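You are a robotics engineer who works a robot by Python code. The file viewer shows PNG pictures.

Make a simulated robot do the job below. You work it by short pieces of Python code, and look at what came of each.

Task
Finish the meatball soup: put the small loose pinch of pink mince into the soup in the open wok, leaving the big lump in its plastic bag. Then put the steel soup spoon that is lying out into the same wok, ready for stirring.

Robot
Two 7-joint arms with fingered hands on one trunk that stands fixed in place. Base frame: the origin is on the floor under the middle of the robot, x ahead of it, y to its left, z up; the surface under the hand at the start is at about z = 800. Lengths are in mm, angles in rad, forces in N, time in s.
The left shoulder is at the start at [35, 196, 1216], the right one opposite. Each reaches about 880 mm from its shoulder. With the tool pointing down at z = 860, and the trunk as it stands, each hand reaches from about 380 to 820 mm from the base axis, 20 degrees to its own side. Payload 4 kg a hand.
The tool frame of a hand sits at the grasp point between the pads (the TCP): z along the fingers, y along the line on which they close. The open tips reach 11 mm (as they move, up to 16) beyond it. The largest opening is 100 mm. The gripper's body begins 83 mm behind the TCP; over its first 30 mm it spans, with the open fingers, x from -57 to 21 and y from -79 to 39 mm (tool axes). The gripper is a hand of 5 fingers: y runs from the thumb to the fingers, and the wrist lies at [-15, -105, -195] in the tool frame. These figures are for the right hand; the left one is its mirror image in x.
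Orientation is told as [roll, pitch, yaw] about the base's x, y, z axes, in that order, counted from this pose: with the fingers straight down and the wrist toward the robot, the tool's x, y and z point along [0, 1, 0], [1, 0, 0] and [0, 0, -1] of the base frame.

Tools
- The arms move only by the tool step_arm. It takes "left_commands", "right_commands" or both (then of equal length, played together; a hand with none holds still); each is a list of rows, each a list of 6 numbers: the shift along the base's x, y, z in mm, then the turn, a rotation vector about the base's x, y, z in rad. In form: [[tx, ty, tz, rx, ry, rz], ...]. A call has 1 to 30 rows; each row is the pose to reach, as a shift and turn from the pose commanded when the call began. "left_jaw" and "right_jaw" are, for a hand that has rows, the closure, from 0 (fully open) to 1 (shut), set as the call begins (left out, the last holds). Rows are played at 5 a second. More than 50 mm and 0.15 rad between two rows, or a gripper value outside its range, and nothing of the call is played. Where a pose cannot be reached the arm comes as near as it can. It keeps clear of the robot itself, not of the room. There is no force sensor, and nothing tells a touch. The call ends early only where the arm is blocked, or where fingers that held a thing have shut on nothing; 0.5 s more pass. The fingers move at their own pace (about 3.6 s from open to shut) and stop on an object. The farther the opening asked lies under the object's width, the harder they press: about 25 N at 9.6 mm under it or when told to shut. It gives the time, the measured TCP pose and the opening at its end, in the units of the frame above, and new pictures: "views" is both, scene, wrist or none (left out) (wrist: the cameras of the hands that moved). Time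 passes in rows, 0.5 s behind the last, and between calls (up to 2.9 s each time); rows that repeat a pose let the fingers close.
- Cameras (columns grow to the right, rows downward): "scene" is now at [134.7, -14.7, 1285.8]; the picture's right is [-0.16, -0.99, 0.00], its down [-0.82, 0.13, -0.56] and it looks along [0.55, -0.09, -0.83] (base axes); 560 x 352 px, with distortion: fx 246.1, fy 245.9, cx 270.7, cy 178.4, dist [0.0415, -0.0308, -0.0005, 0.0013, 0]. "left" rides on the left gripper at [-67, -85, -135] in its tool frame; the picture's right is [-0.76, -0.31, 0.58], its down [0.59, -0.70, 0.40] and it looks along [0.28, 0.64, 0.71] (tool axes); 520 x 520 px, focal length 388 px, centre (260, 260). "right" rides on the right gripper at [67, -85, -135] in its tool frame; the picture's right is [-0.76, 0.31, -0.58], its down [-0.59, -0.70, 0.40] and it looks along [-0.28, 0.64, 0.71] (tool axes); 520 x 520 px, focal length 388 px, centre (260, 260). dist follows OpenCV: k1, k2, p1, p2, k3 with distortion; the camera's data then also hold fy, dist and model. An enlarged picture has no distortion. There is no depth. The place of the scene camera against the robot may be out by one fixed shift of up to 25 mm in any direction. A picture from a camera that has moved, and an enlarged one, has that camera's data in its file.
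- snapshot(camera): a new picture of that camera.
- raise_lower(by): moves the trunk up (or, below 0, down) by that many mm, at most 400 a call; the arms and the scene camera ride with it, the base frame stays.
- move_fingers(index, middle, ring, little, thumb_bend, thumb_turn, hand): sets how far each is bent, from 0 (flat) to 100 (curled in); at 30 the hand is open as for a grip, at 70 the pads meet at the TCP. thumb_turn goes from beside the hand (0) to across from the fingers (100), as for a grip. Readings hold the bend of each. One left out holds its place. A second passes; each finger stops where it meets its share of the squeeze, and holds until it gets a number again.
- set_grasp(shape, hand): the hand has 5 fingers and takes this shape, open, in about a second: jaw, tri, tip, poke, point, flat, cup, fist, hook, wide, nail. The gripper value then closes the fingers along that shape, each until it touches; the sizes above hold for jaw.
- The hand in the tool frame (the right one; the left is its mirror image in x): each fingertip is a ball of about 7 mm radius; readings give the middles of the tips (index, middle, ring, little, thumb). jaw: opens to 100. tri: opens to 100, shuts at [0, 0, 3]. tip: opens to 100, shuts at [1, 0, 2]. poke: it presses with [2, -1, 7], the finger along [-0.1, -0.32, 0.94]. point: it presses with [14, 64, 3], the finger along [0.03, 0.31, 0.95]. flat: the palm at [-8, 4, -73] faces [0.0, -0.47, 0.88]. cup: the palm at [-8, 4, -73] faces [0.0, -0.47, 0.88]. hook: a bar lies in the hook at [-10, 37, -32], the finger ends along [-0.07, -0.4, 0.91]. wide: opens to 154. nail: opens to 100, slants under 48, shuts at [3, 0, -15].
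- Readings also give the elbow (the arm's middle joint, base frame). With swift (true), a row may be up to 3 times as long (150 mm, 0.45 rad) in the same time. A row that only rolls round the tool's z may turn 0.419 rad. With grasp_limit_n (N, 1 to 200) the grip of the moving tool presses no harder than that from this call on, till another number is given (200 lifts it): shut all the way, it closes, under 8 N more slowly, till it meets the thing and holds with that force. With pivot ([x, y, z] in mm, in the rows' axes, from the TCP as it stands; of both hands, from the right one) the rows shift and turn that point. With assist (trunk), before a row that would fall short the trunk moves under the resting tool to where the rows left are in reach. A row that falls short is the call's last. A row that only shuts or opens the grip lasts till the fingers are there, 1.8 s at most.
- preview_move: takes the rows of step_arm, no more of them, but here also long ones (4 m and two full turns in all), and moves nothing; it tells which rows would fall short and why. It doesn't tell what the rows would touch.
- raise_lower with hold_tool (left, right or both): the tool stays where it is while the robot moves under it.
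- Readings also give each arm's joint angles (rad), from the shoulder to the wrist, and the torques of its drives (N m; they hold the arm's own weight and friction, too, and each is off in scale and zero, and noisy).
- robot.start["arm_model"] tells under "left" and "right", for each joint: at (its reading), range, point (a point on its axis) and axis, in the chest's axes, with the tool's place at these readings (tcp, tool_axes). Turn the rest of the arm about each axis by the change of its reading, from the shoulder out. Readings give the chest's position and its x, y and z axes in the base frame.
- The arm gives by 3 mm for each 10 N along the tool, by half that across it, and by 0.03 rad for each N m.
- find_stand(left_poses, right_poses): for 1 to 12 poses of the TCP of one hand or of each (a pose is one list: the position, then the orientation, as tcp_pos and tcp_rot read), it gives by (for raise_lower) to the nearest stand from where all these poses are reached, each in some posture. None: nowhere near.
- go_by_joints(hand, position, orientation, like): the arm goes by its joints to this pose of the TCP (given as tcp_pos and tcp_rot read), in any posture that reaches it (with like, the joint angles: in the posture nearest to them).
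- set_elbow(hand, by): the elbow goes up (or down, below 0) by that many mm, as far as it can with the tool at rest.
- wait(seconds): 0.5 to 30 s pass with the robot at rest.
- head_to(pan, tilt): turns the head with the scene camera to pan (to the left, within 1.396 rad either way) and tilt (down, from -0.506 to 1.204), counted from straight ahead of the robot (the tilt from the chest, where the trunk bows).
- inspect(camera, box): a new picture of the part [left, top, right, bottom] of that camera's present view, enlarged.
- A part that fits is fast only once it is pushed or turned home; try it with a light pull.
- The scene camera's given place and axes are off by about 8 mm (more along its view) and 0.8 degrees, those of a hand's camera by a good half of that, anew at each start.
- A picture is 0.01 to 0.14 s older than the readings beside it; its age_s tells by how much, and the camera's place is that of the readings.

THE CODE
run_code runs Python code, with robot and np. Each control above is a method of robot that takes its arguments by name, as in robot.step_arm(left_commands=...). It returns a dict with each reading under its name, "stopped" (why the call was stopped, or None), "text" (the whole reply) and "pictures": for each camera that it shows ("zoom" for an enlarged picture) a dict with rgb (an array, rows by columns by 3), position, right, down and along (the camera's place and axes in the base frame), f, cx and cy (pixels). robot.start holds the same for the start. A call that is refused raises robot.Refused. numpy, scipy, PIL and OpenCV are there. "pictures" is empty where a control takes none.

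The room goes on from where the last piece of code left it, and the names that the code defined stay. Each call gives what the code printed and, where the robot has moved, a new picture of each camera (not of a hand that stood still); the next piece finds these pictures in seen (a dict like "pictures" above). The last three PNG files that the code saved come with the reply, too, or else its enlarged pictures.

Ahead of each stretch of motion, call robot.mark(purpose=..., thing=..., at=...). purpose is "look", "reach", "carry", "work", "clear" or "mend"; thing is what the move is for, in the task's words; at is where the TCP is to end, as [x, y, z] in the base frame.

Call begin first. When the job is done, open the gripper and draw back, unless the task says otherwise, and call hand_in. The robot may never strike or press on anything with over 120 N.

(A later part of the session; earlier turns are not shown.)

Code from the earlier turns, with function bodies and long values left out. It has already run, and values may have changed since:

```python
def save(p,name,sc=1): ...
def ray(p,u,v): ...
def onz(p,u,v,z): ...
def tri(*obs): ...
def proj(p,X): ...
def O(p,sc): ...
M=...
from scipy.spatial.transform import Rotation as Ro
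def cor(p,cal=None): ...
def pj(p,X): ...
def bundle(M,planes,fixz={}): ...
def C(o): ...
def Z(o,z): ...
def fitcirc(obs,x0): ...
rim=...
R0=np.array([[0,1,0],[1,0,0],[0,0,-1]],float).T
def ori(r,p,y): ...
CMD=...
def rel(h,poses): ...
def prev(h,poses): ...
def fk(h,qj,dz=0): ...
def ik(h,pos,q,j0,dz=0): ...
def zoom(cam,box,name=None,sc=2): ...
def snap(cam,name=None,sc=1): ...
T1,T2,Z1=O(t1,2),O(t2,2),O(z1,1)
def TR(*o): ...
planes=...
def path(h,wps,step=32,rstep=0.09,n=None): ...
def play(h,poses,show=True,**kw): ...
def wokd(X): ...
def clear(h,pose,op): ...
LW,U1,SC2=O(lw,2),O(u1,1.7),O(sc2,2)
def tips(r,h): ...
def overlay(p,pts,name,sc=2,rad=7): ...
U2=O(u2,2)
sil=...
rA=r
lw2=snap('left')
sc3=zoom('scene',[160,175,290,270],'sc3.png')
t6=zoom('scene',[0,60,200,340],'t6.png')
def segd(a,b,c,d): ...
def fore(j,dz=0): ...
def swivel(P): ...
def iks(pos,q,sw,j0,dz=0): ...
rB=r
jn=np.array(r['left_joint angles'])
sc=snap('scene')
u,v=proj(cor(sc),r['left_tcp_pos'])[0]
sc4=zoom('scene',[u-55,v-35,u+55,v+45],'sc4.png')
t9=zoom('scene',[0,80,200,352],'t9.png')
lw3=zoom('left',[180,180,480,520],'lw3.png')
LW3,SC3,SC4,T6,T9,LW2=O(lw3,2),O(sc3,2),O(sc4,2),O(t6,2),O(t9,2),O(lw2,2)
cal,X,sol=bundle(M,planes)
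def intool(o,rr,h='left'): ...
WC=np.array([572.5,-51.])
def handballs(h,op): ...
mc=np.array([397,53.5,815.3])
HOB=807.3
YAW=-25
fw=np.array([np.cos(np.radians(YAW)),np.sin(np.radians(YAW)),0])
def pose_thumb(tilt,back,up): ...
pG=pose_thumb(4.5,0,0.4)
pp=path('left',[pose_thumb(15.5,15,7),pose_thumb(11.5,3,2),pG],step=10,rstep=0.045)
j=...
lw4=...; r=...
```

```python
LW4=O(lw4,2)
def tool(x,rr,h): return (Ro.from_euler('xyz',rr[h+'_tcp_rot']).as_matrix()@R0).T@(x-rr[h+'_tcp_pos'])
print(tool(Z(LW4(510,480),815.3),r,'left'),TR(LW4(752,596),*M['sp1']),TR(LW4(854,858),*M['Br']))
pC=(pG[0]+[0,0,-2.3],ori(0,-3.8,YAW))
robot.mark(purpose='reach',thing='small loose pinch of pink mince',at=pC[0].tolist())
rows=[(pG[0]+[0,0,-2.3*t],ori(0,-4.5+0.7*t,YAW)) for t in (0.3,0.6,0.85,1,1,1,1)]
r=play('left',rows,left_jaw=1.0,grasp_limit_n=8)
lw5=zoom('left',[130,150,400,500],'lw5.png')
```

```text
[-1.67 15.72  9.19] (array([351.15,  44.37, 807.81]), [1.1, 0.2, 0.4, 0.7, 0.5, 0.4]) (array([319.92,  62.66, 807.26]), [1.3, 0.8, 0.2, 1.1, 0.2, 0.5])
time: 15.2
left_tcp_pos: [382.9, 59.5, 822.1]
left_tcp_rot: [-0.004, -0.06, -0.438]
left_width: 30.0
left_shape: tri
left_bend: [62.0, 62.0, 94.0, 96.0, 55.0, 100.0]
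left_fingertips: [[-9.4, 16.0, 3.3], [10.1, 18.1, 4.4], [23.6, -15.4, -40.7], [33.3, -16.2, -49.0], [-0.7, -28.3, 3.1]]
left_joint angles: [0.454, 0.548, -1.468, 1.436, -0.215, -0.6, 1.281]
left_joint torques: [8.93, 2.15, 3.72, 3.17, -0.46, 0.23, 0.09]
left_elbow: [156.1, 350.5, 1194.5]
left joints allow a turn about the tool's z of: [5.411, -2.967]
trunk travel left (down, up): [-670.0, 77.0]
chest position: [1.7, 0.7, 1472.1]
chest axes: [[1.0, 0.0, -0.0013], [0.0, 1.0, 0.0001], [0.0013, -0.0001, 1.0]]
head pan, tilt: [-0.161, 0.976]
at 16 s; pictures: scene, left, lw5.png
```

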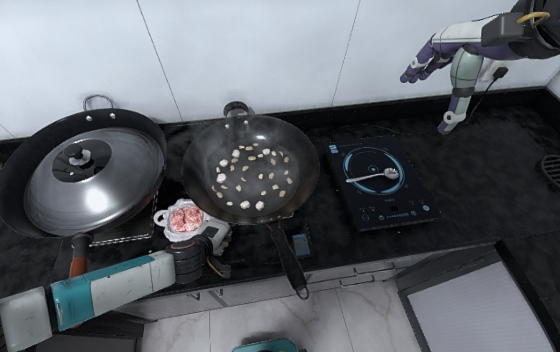

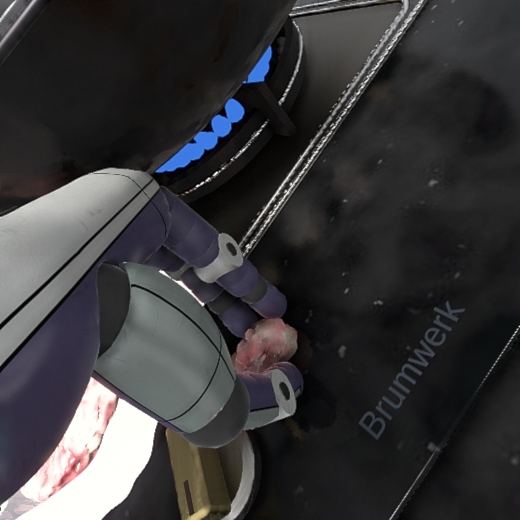

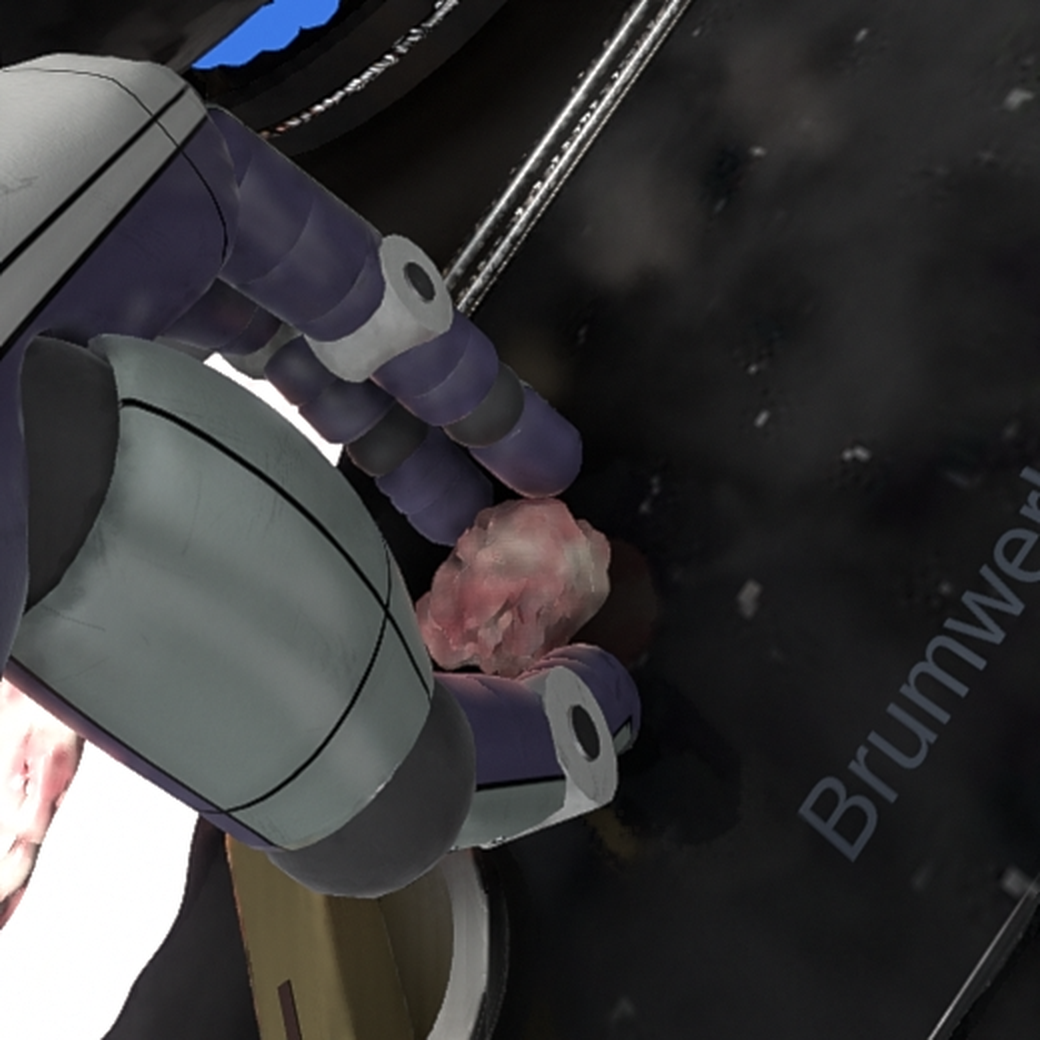

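```python
robot.mark(purpose='carry',thing='small loose pinch of pink mince',at=[586,-66,903])
jn=np.array(r['left_joint angles'])
pp=path('left',[([378,62.5,832],ori(0,-5,-25)),([352,76,868],ori(0,-7,-25))],step=18)
j=jn
for p in pp:
    j,e=iks(*p,-8,j); print(p[0],clear('left',p,30),fore(j)[0])
if min(clear('left',p,30)[0] for p in pp)>5:
    r=play('left',pp)
    lw6=zoom('left',[130,150,400,500],'lw6.png')
```

```text
[382.26  60.4  823.34] (np.float64(9.1), array([ 12.,  30., -73.])) 116
[377.92  62.54 832.15] (np.float64(8.4), array([ 12.,  30., -73.])) 117
[369.96  66.57 845.27] (np.float64(9.3), array([ 12.,  30., -73.])) 119
[360.99  71.24 857.72] (np.float64(11.9), array([ 12.,  30., -73.])) 122
[354.73  74.55 865.09] (np.float64(14.4), array([ 12.,  30., -73.])) 124
[352.  76. 868.] (np.float64(16.3), array([ 12.,  30., -73.])) 125
time: 17.3
left_tcp_pos: [351.4, 76.8, 868.0]
left_tcp_rot: [0.001, -0.117, -0.44]
left_width: 0.1
left_shape: tri
left_bend: [72.0, 71.0, 97.0, 100.0, 70.0, 100.0]
left_fingertips: [[-7.6, 1.7, 1.8], [6.9, 0.4, 4.2], [22.7, -18.4, -46.5], [31.8, -18.7, -55.7], [-1.0, -10.8, 4.4]]
left_joint angles: [0.389, 0.702, -1.442, 1.709, -0.314, -0.702, 1.316]
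left_joint torques: [9.01, 3.22, 4.07, 4.94, -0.44, 0.4, 0.09]
left_elbow: [133.3, 396.7, 1214.4]
left joints allow a turn about the tool's z of: [5.411, -2.443]
trunk travel left (down, up): [-670.0, 77.0]
chest position: [0.9, 0.7, 1472.6]
chest axes: [[1.0, 0.0, -0.0016], [0.0, 1.0, 0.0001], [0.0016, -0.0001, 1.0]]
head pan, tilt: [-0.161, 0.976]
at 17 s; pictures: scene, left, lw6.png
```

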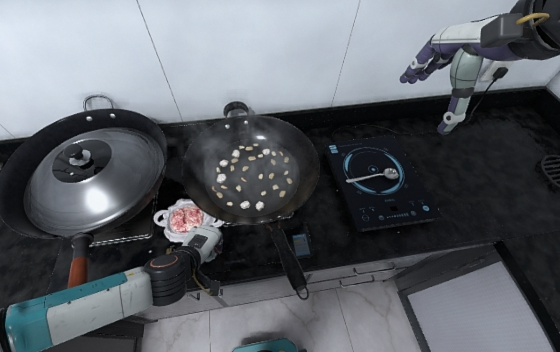

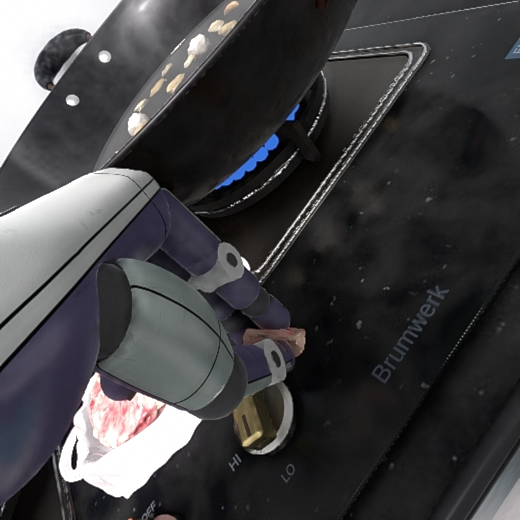

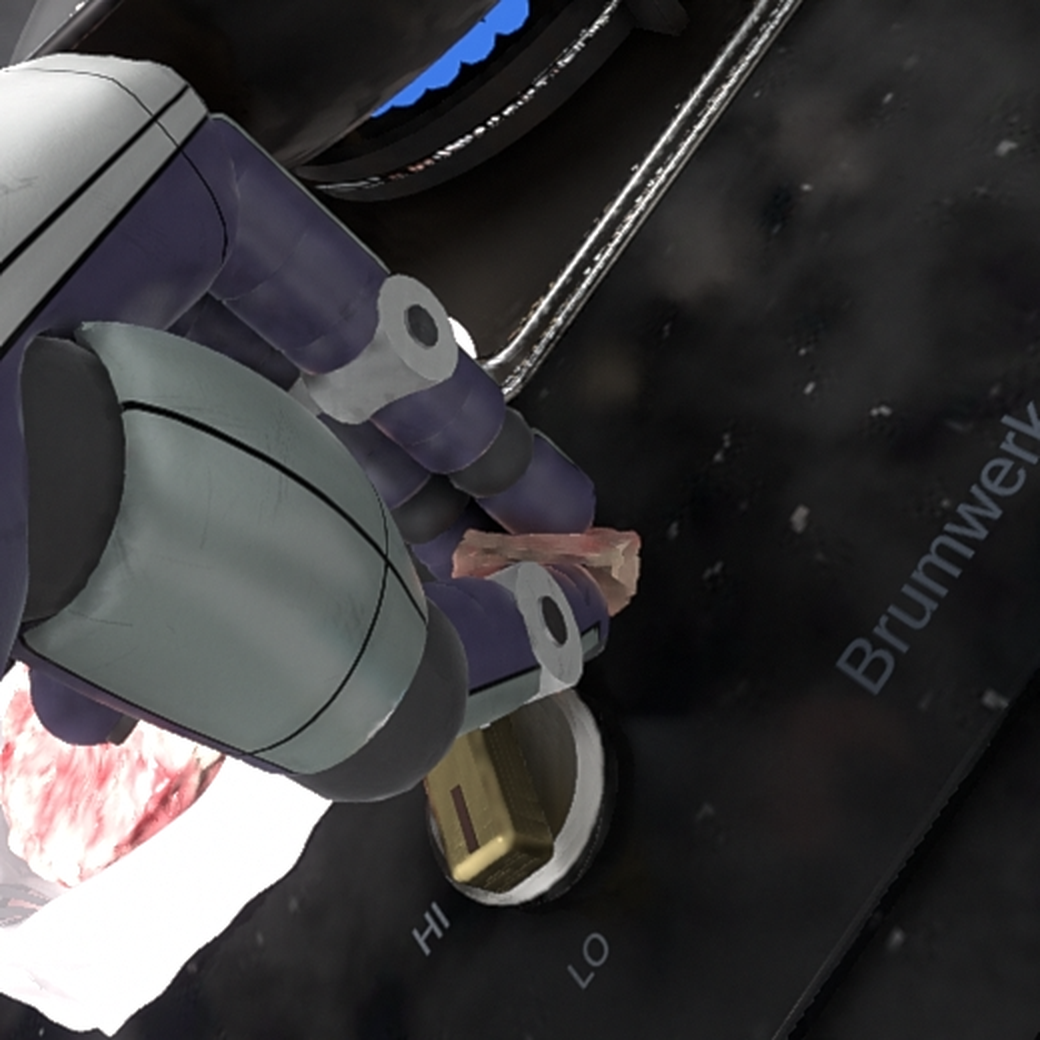

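```python
a=zoom('left',[225,285,335,395],'a.png',1.7)
sc=snap('scene'); u,v=proj(cor(sc),r['left_tcp_pos'])[0]
b=zoom('scene',[u-45,v-30,u+45,v+30],'b.png')
```

```text
at 17 s; pictures: a.png, b.png
```

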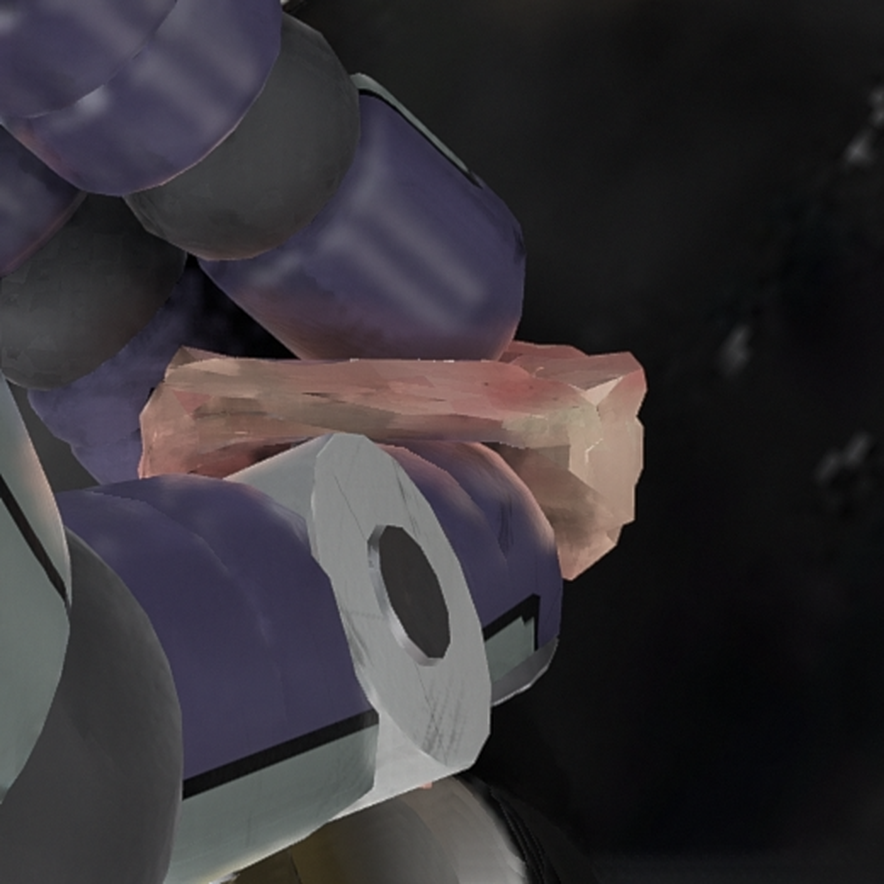

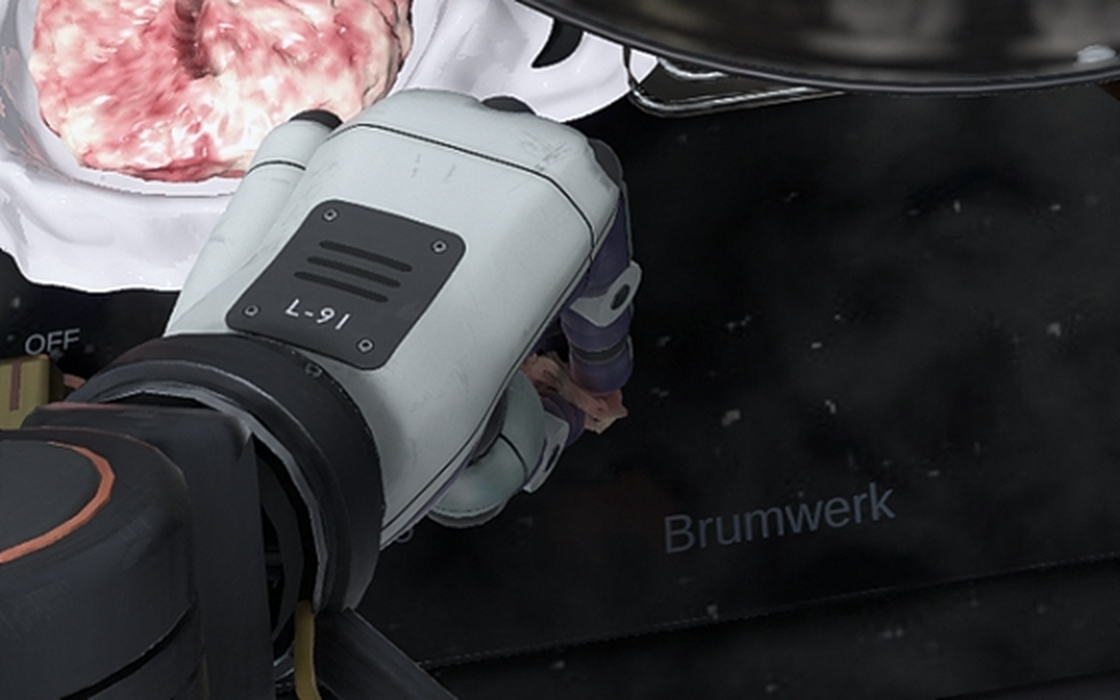

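```python
pR=(np.array([588,-68,904.]),ori(0,-7,-28))
pp=path('left',[([349,77,940],ori(0,-7,-25)),([385,56,998],ori(0,-7,-26)),([470,5,992],ori(0,-7,-27)),([562,-52,942],ori(0,-7,-28)),pR],step=30)
j=np.array(r['left_joint angles'])
ok=True
for p in pp:
    j,e=iks(*p,-5,j); m=wokd(p[0]+[0,0,-5])-22; c=clear('left',p,5)[0]; print(p[0],c,round(m),fore(j)[0]); ok&=c>12 and m>12
pv=prev('left',pp)
if ok and 'every row is in reach' in pv['text']:
    robot.mark(purpose='carry',thing='small loose pinch of pink mince',at=pR[0].tolist())
    r=play('left',pp)
    a=zoom('left',[130,150,430,500],'a.png')
    sc=snap('scene'); u,v=proj(cor(sc),r['left_tcp_pos'])[0]
    b=zoom('scene',[u-80,v-50,u+80,v+50],'b.png')
```

```text
[351.19  76.27 875.76] 15.9 61 130
[349.86  76.71 894.07] 12.2 52 140
[349.06  76.98 921.51] 17.6 38 156
[350.33  76.23 950.44] 29.3 25 175
[364.92  67.75 982.38] 26.8 17 197
[385.37  55.78 998.  ] 36.3 20 210
[408.65  41.97 997.29] 34.7 23 214
[436.57  25.23 995.41] 48.9 44 221
[464.36   8.43 992.69] 63.1 70 228
[489.66  -7.07 987.38] 82.7 91 233
[514.87 -22.7  976.23] 101.9 99 237
[538.75 -37.57 961.07] 109.1 98 242
[559.9  -50.71 943.92] 99.7 86 247
[575.84 -60.53 925.04] 83.0 68 255
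[584.62 -65.92 910.31] 66.8 52 262
[588. -68. 904.] 59.9 45 266
every row is in reach
left fingertips at the last pose, as now bent (base frame): [[585.0, -75.0, 904.0], [592.0, -62.0, 900.0], [577.0, -36.0, 950.0], [580.0, -28.0, 958.0], [577.0, -63.0, 900.0]]
time: 21.1
left_tcp_pos: [587.2, -67.0, 903.8]
left_tcp_rot: [-0.008, -0.121, -0.483]
left_width: 0.1
left_shape: tri
left_bend: [72.0, 71.0, 100.0, 100.0, 70.0, 100.0]
left_fingertips: [[-7.6, 1.7, 1.8], [6.9, 0.4, 4.2], [22.5, -19.0, -55.9], [32.5, -17.4, -63.2], [-1.0, -10.8, 4.4]]
left_joint angles: [0.843, 0.079, -1.497, 0.801, 0.398, -0.426, 0.824]
left_joint torques: [17.64, -3.45, 4.28, 3.1, -0.17, 0.77, 0.08]
left_elbow: [279.1, 192.0, 1247.2]
left joints allow a turn about the tool's z of: [0.175, -1.047]
trunk travel left (down, up): [-670.0, 77.0]
chest position: [1.5, 0.3, 1472.8]
chest axes: [[1.0, 0.0, -0.0016], [0.0, 1.0, 0.0001], [0.0016, -0.0001, 1.0]]
head pan, tilt: [-0.161, 0.976]
at 21 s; pictures: scene, left, a.png, b.png
```

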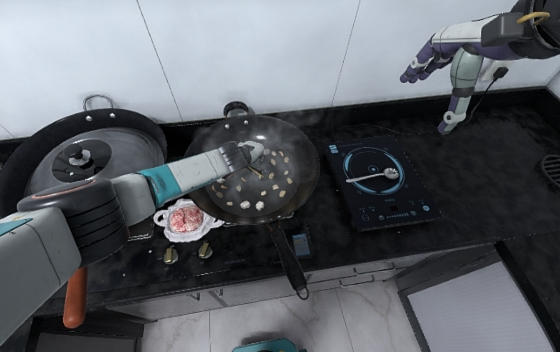

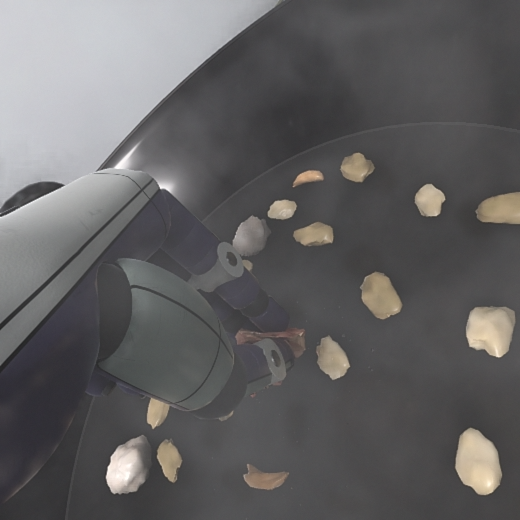

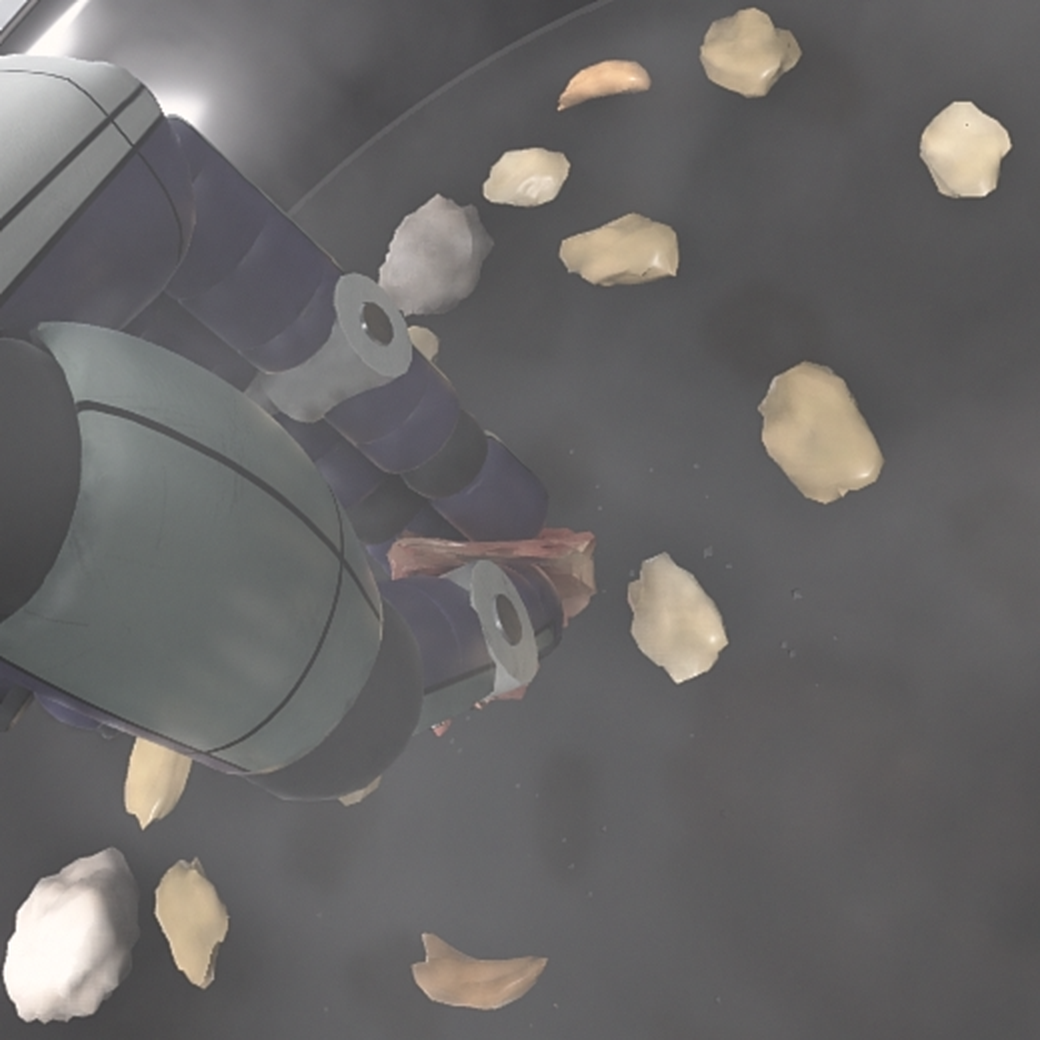

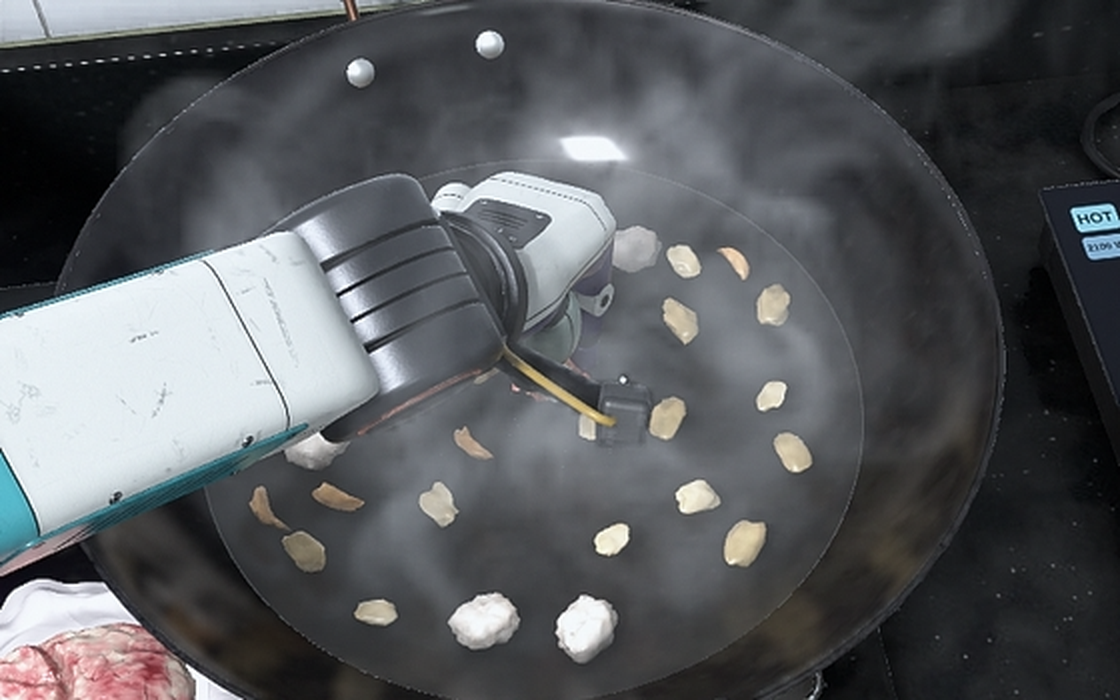

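```python
la=a
robot.mark(purpose='clear',thing='small loose pinch of pink mince',at=[580,-62,950])
rows=[pR]*4+[(pR[0]+d,pR[1]) for d in ([0,0,4],[-1,1,14],[-4,3,30],[-8,6,46])]
r=play('left',rows,left_jaw=0.5)
a=zoom('left',[130,150,520,520],'a.png')
b=zoom('scene',[u-80,v-50,u+80,v+50],'b.png')
```

```text
time: 24.0
left_tcp_pos: [577.9, -60.7, 951.7]
left_tcp_rot: [-0.004, -0.12, -0.491]
left_width: 50.7
left_shape: tri
left_bend: [50.0, 50.0, 94.0, 96.0, 50.0, 100.0]
left_fingertips: [[-8.7, 32.2, 3.7], [9.0, 32.2, 3.8], [23.9, -16.9, -42.0], [33.4, -16.2, -49.3], [0.5, -33.8, 2.9]]
left_joint angles: [0.869, 0.211, -1.463, 1.098, 0.382, -0.599, 0.845]
left_joint torques: [18.38, -2.63, 5.34, 3.35, -0.27, 0.75, 0.08]
left_elbow: [283.3, 237.7, 1253.3]
left joints allow a turn about the tool's z of: [0.349, -1.396]
trunk travel left (down, up): [-670.0, 77.0]
chest position: [1.5, 0.5, 1472.8]
chest axes: [[1.0, 0.0, -0.0016], [0.0, 1.0, 0.0], [0.0016, 0.0, 1.0]]
head pan, tilt: [-0.161, 0.976]
at 24 s; pictures: scene, left, a.png, b.png
```

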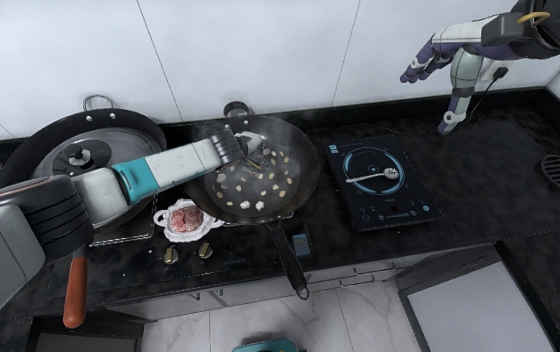

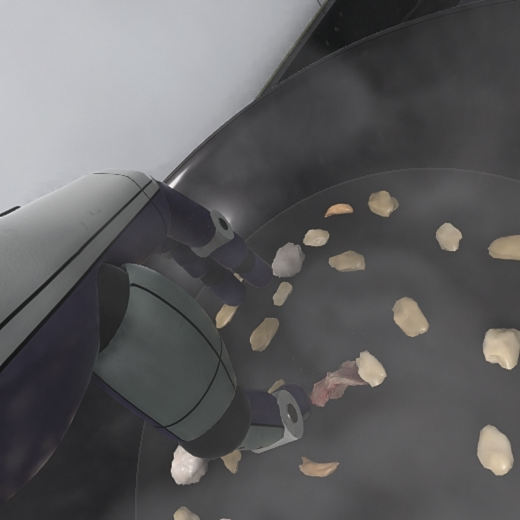

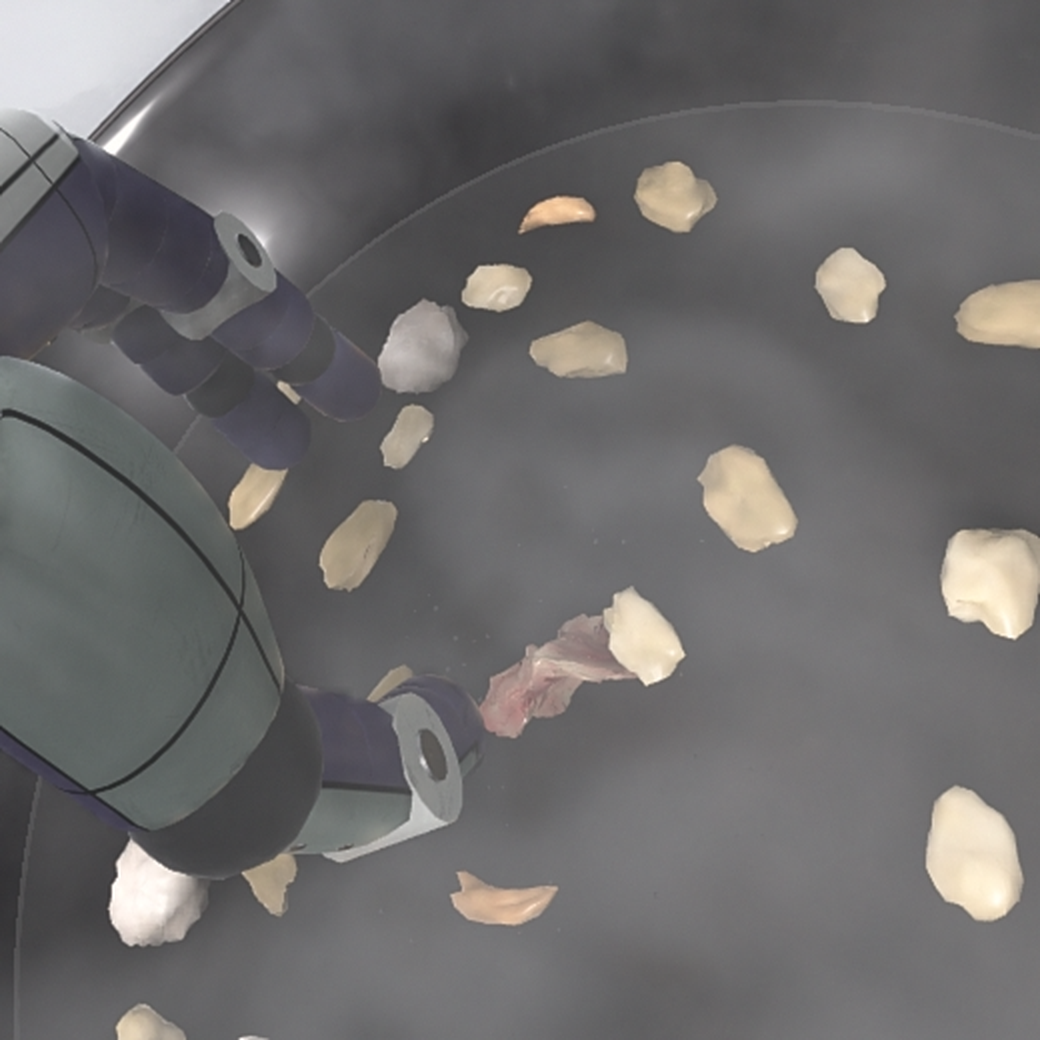

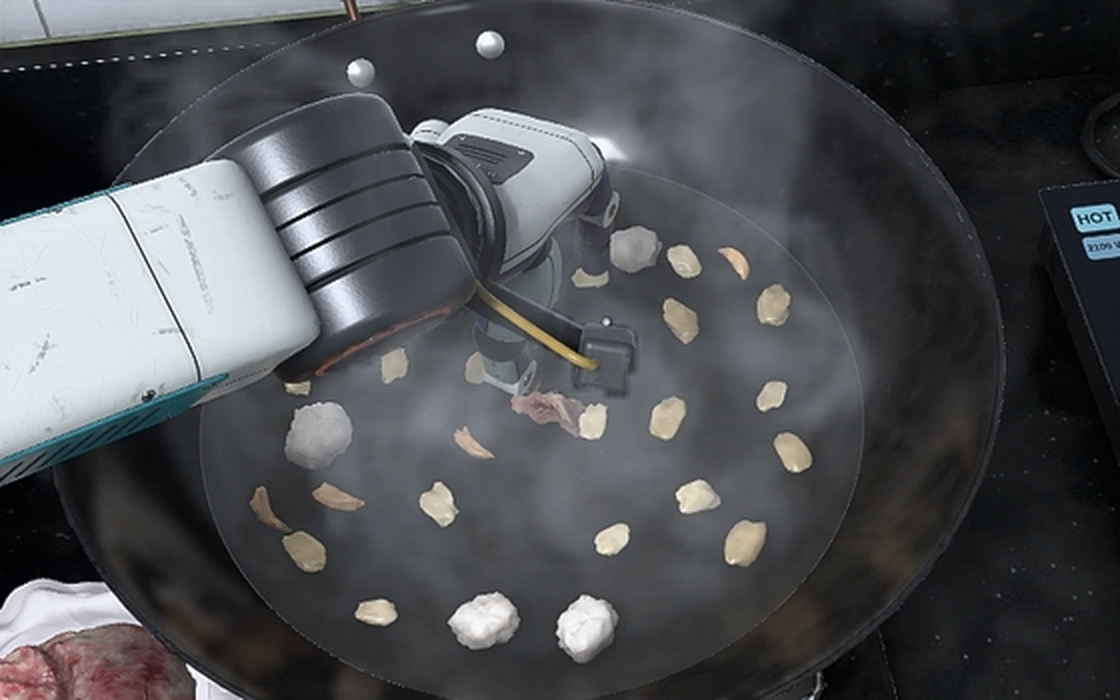

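```python
A_,B_,LA=O(a,2),O(b,2),O(la,2)
print('mince',TR(A_(560,675),B_(550,410)),'end',TR(A_(497,718),B_(518,404)))
for k,(p1,p2,p3) in {'F':((496,287),(684,261),(526,177)),'G':((580,351),(680,320),(620,251)),'H':((675,196),(773,304),(750,52)),'I':((850,286),(772,395),(965,150)),'K':((747,498),(668,418),(821,432))}.items():
    print(k,TR(A_(*p1),B_(*p2),LA(*p3)),X[k]); M[k]+=[A_(*p1),B_(*p2)]
cal,X,sol=bundle(M,planes); CAL=cal
print({k:(v*[1,1,1,1e3,1e3,1e3]) for k,v in cal.items()},sol.cost,len(sol.fun))
for k in ('rivL','A','dot','crumb1','LO','hend','neck'): print(k,X[k],TR(*M[k])[1])
sc=snap('scene'); us,vs=proj(cor(sc),[520,-455,855])[0]
sp1=zoom('scene',[us-45,vs-28,us+45,vs+28],'sp1.png')
rw=snap('right'); u_,v_=proj(cor(rw),[520,-452,855])[0]
sp2=zoom('right',[u_-60,v_-60,u_+60,v_+60],'sp2.png')
mz=zoom('left',[290,335,390,435],'mz.png',1.5)
```

```text
mince (array([582.54, -59.  , 864.78]), [0.4, 0.4]) end (array([585.85, -43.66, 869.88]), [0.6, 0.6])
F (array([ 651.58, -134.91,  881.42]), [0.8, 0.5, 0.4]) [ 649.48 -134.85  883.76]
G (array([ 614.17, -126.74,  882.42]), [0.6, 0.3, 0.3]) [ 613.61 -126.46  883.62]
H (array([ 618.08, -174.24,  880.26]), [0.6, 0.5, 0.5]) [ 615.2  -173.42  883.79]
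I (array([ 564.23, -162.7 ,  881.04]), [0.6, 0.2, 0.4]) [ 562.21 -161.67  884.19]
K (array([ 557.29, -111.56,  882.98]), [0.6, 0.3, 0.3]) [ 557.31 -111.08  883.99]
{'scene': array([15.02,  3.94, -5.19, -0.05,  8.72, -7.91]), 'right': array([-0.93, -1.03, -0.88,  1.44,  0.99,  1.1 ]), 'left': array([ 0.41, -2.58, -6.34, -4.84,  2.61, -2.68])} 26.205850042246336 299
rivL [755.58  13.42 931.89] [0.4, 0.4, 0.2, 0.4, 0.2]
A [695.06 -25.96 884.12] [0.2, 0.3, 0.1, 0.5]
dot [ 554.89 -470.92  849.82] [0.2, 0.2, 0.3]
crumb1 [ 518.68 -341.45  799.85] [0.2, 0.1, 0.1]
LO [335.99 129.59 808.46] [0.3, 0.0, 0.2, 0.1]
hend [ 519.88 -360.99  853.08] [0.3, 0.9, 0.6]
neck [ 521.92 -489.07  863.67] [0.6, 0.7, 0.2]
at 24 s; pictures: sp1.png, sp2.png, mz.png
```

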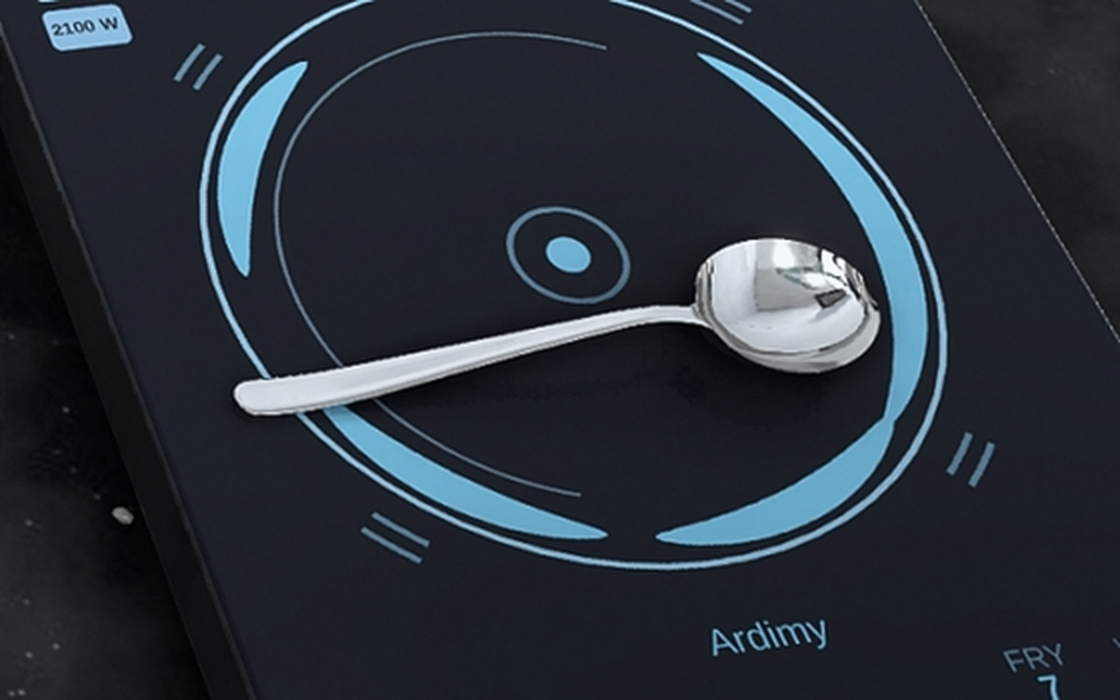

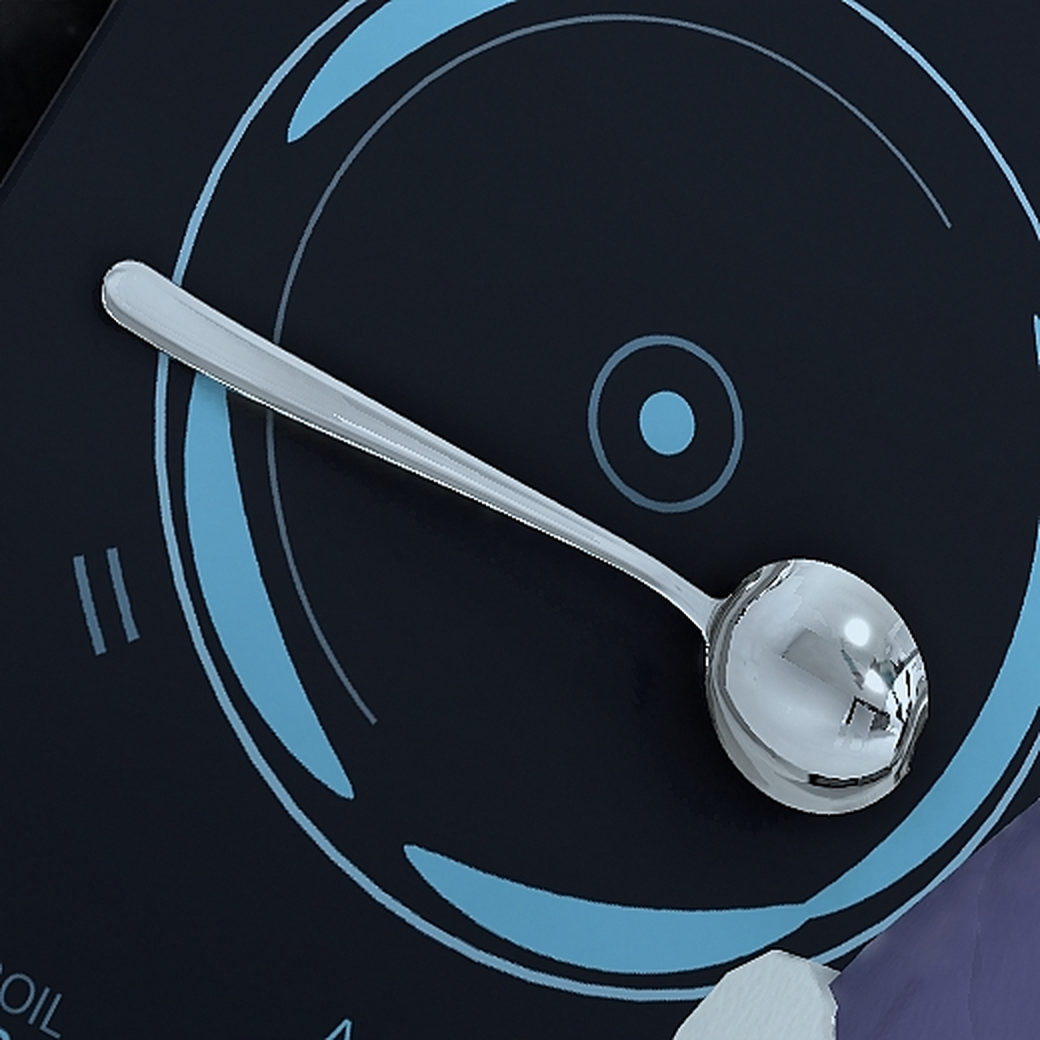

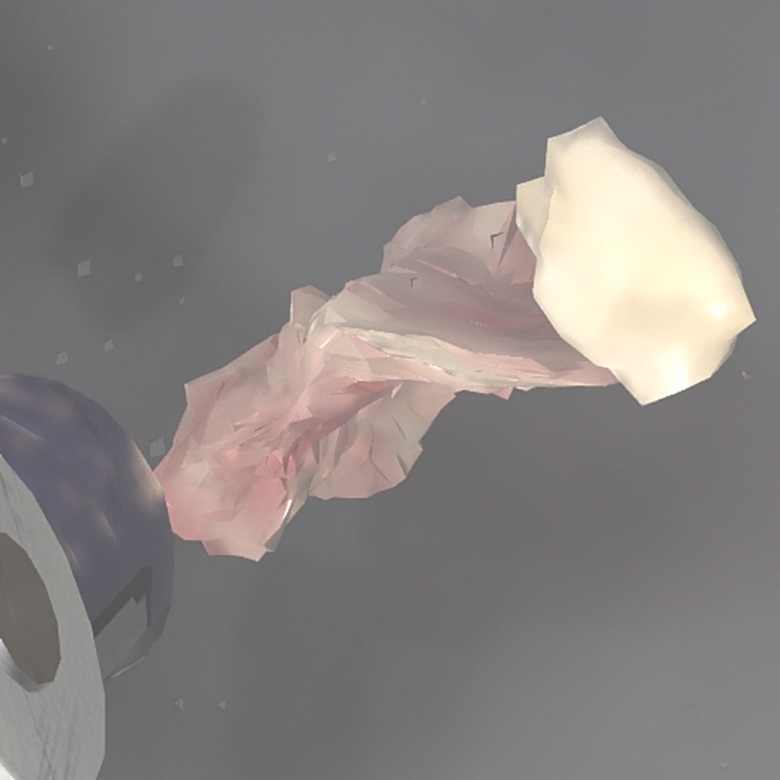

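```python
SP1,SP2=O(sp1,2),O(sp2,2)
for n,o in {'dot':[SP1(568,254),SP2(667,423)],'arc1':[SP1(247,277),SP2(289,143)],'arc2':[SP1(608,536),SP2(353,799)],'arc3':[SP1(655,538),SP2(403,846)],'thin':[SP1(581,495),SP2(376,723)],'hend':[SP1(235,399),SP2(106,278)],'neck':[SP1(698,314),SP2(712,620)]}.items():
    print(n,TR(*o))
e0=X['hend'].copy(); e1=X['neck'].copy(); ax=(e1-e0)*[1,1,0]; ax/=np.linalg.norm(ax); nn=np.array([-ax[1],ax[0],0])
def onpl(o):
    p,d=ray(*C(o)); x=p+d*((e0-p)@nn)/(d@nn); return [round((x-e0)@ax,1),round(x[2],1)]
print([onpl(Z1(*a)) for a in [(95,220),(130,217),(170,210),(220,196),(270,184),(300,177),(325,174),(343,175),(445,180)]])
print([onpl(SP2(*a)) for a in [(106,278),(170,318),(260,370),(400,440),(520,502),(620,555),(670,588),(712,620),(922,735)]])
print('w',np.linalg.norm(Z(SP2(182,286),855)-Z(SP2(150,346),855)),np.linalg.norm(Z(SP2(275,342),858)-Z(SP2(245,396),858)),np.linalg.norm(Z(SP2(410,420),863)-Z(SP2(388,462),863)))
print('bowl',Z(SP2(922,735),862),Z(SP2(870,590),862),Z(SP2(765,790),862))
sil2=[LW2(*a) for a in [(420,420),(500,365),(560,305),(600,260),(640,212),(665,175),(700,110),(735,30)]]+[LW4(205,72),LW4(280,8)]
print([(z,round(min(np.linalg.norm(Z(o,z)[:2]-WC) for o in sil2+sil))) for z in range(835,900,5)])
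print('prong top',TR(LW2(613,282),U2(555,704)))
```

```text
dot (array([ 553.64, -470.67,  851.14]), [0.4, 0.4])
arc1 (array([ 560.36, -379.07,  850.13]), [0.2, 0.2])
arc2 (array([ 464.83, -445.57,  850.75]), [0.3, 0.3])
arc3 (array([ 462.17, -457.49,  851.06]), [0.3, 0.3])
thin (array([ 477.74, -443.24,  851.14]), [0.3, 0.3])
hend (array([ 519.61, -361.17,  853.01]), [0.6, 0.6])
neck (array([ 519.88, -489.02,  865.35]), [0.7, 0.7])
[[np.float64(-580.5), np.float64(606.8)], [np.float64(-557.6), np.float64(603.8)], [np.float64(-529.7), np.float64(605.3)], [np.float64(-492.9), np.float64(614.6)], [np.float64(-457.1), np.float64(621.1)], [np.float64(-435.6), np.float64(624.6)], [np.float64(-418.4), np.float64(623.8)], [np.float64(-406.6), np.float64(618.8)], [np.float64(-336.1), np.float64(590.0)]]
[[np.float64(0.9), np.float64(851.0)], [np.float64(14.7), np.float64(850.2)], [np.float64(33.7), np.float64(850.8)], [np.float64(61.6), np.float64(856.2)], [np.float64(86.3), np.float64(860.2)], [np.float64(107.4), np.float64(862.9)], [np.float64(119.7), np.float64(861.6)], [np.float64(131.3), np.float64(858.8)], [np.float64(178.8), np.float64(863.2)]]
w 12.19768534830152 11.153466894306959 8.630993367416792
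bowl [ 523.21 -540.38  862.  ] [ 542.04 -519.11  862.  ] [ 498.85 -513.73  862.  ]
[(835, 45), (840, 58), (845, 71), (850, 84), (855, 97), (860, 110), (865, 119), (870, 128), (875, 136), (880, 145), (885, 152), (890, 159), (895, 164)]
prong top (array([476.29, -58.68, 844.82]), [0.2, 0.2])
at 24 s; pictures: none, as the robot has not moved
```

```python
WC=np.array([573,-50.5])
bits=[(Z(B_(*p),884)[:2],10) for p in [(474,443),(438,504),(338,497),(265,508),(304,551),(376,612),(612,539),(697,496),(745,543),(793,452),(772,395),(668,418),(593,421),(680,320),(773,304),(684,261),(590,279),(485,368),(394,365),(297,380)]]
bits+=[(Z(B_(*p),886)[:2],17) for p in [(484,621),(586,627),(636,248),(318,435)]]
for c,rr in bits: d=c-WC; print(round(np.degrees(np.arctan2(d[1],d[0]))%360),round(np.linalg.norm(d)),rr,end=' | ')
print()
for ang in range(90,230,5):
    e=np.array([np.cos(np.radians(ang)),np.sin(np.radians(ang))])
    bowl=min(np.linalg.norm(WC+e*60-c)-rr-22 for c,rr in bits)
    hand=min(np.linalg.norm(WC+e*s-c)-rr-4 for c,rr in bits for s in (range(85,115,5) if rr==10 else range(85,150,5)))
    print(ang,round(bowl),round(hand),end=' | ')
```

```text
117 34 10 | 133 68 10 | 111 100 10 | 106 131 10 | 119 126 10 | 140 126 10 | 198 80 10 | 228 89 10 | 224 120 10 | 250 122 10 | 265 111 10 | 256 62 10 | 246 28 10 | 299 86 10 | 290 130 10 | 313 114 10 | 334 81 10 | 38 34 10 | 61 72 10 | 73 114 10 | 162 115 17 | 184 119 17 | 325 107 17 | 91 101 17 | 
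90 1 -19 | 95 -1 -14 | 100 -3 -5 | 105 -4 -4 | 110 -6 -13 | 115 -11 -7 | 120 -16 2 | 125 -20 6 | 130 -24 4 | 135 -24 4 | 140 -21 2 | 145 -17 5 | 150 -12 3 | 155 -6 -7 | 160 -1 -17 | 165 4 -15 | 170 7 -5 | 175 3 -3 | 180 -2 -13 | 185 -6 -18 | 190 -10 -8 | 195 -12 -7 | 200 -12 -9 | 205 -10 -3 | 210 -8 3 | 215 -4 7 | 220 -1 -1 | 225 -3 -9 |
at 24 s; pictures: none, as the robot has not moved
```

```python
qS=ori(-10,0,0.7)
n=14
pl=path('left',[([545,-30,1030],ori(0,-7,-30)),([425,150,1150],ori(0,-7,-40))],n=n)
pr=path('right',[([505,-415,1010],ori(-8,0,0.5)),([520.5,-427,915],qS)],n=n)
pv=robot.preview_move(left_commands=rel('left',pl),right_commands=rel('right',pr)); print(pv['text'])
print(max(np.linalg.norm(np.diff([p[0] for p in pr],axis=0),axis=1)))
if 'fall short' not in pv['text']:
    robot.mark(purpose='reach',thing='steel soup spoon',at=[520.5,-427,864])
    robot.set_grasp(shape='tri',hand='right')
    r=robot.step_arm(left_commands=rel('left',pl),right_commands=rel('right',pr),left_jaw=0.0,right_jaw=0.64)
    CMD['left']=list(pl[-1]); CMD['right']=list(pr[-1]); print(r['stopped'],r['text'])
    rw1=snap('right'); overlay(rw1,tips(r,'right'),'rw1.png')
    rz1=zoom('right',[50,220,310,480],'rz1.png')
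    sp3=zoom('scene',[us-60,vs-40,us+60,vs+35],'sp3.png')
```

```text
every row is in reach
left fingertips at the last pose, as now bent (base frame): [[443.0, 123.0, 1151.0], [454.0, 137.0, 1151.0], [423.0, 183.0, 1190.0], [429.0, 190.0, 1198.0], [399.0, 171.0, 1144.0]]
right fingertips at the last pose, as now bent (base frame): [[575.0, -421.0, 916.0], [577.0, -438.0, 915.0], [577.0, -454.0, 922.0], [574.0, -465.0, 945.0], [462.0, -429.0, 914.0]]
38.88295575168354
None time: 28.8
left_tcp_pos: [425.6, 148.2, 1150.4]
left_tcp_rot: [-0.001, -0.119, -0.697]
left_width: 100.2
left_shape: tri
left_bend: [30.0, 30.0, 94.0, 96.0, 26.0, 98.0]
left_fingertips: [[-8.9, 56.2, 0.0], [9.2, 56.6, 4.1], [23.9, -16.9, -42.0], [33.4, -16.2, -49.3], [0.2, -58.1, 3.0]]
left_joint angles: [1.079, 1.176, -1.487, 2.224, 0.787, -0.703, 0.592]
left_joint torques: [11.58, 3.68, 7.17, 2.32, -0.26, 0.79, 0.12]
left_elbow: [165.0, 501.4, 1398.4]
right_tcp_pos: [519.7, -427.8, 916.1]
right_tcp_rot: [-0.174, -0.005, 0.011]
right_width: 36.5
right_shape: tri
right_bend: [56.0, 56.0, 93.0, 96.0, 56.0, 100.0]
right_fingertips: [[8.0, 25.7, 4.5], [-8.8, 26.1, 3.9], [-23.9, -16.7, -40.7], [-33.4, -15.4, -48.4], [0.1, -27.0, 2.5]]
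right_joint angles: [0.684, 0.962, -1.328, 1.232, 0.463, -0.466, 0.867]
right_joint torques: [14.11, 10.33, 5.39, 1.01, -0.29, 0.42, 0.05]
right_elbow: [163.2, -462.4, 1306.0]
left joints allow a turn about the tool's z of: [3.665, -2.269]
right joints allow a turn about the tool's z of: [1.92, -0.175]
trunk travel left (down, up): [-670.0, 77.0]
chest position: [1.6, 0.3, 1472.5]
chest axes: [[1.0, 0.0, -0.0017], [0.0, 1.0, 0.0001], [0.0017, -0.0001, 1.0]]
head pan, tilt: [-0.161, 0.976]
at 29 s; pictures: scene, right, left, rw1.png, rz1.png, sp3.png
```

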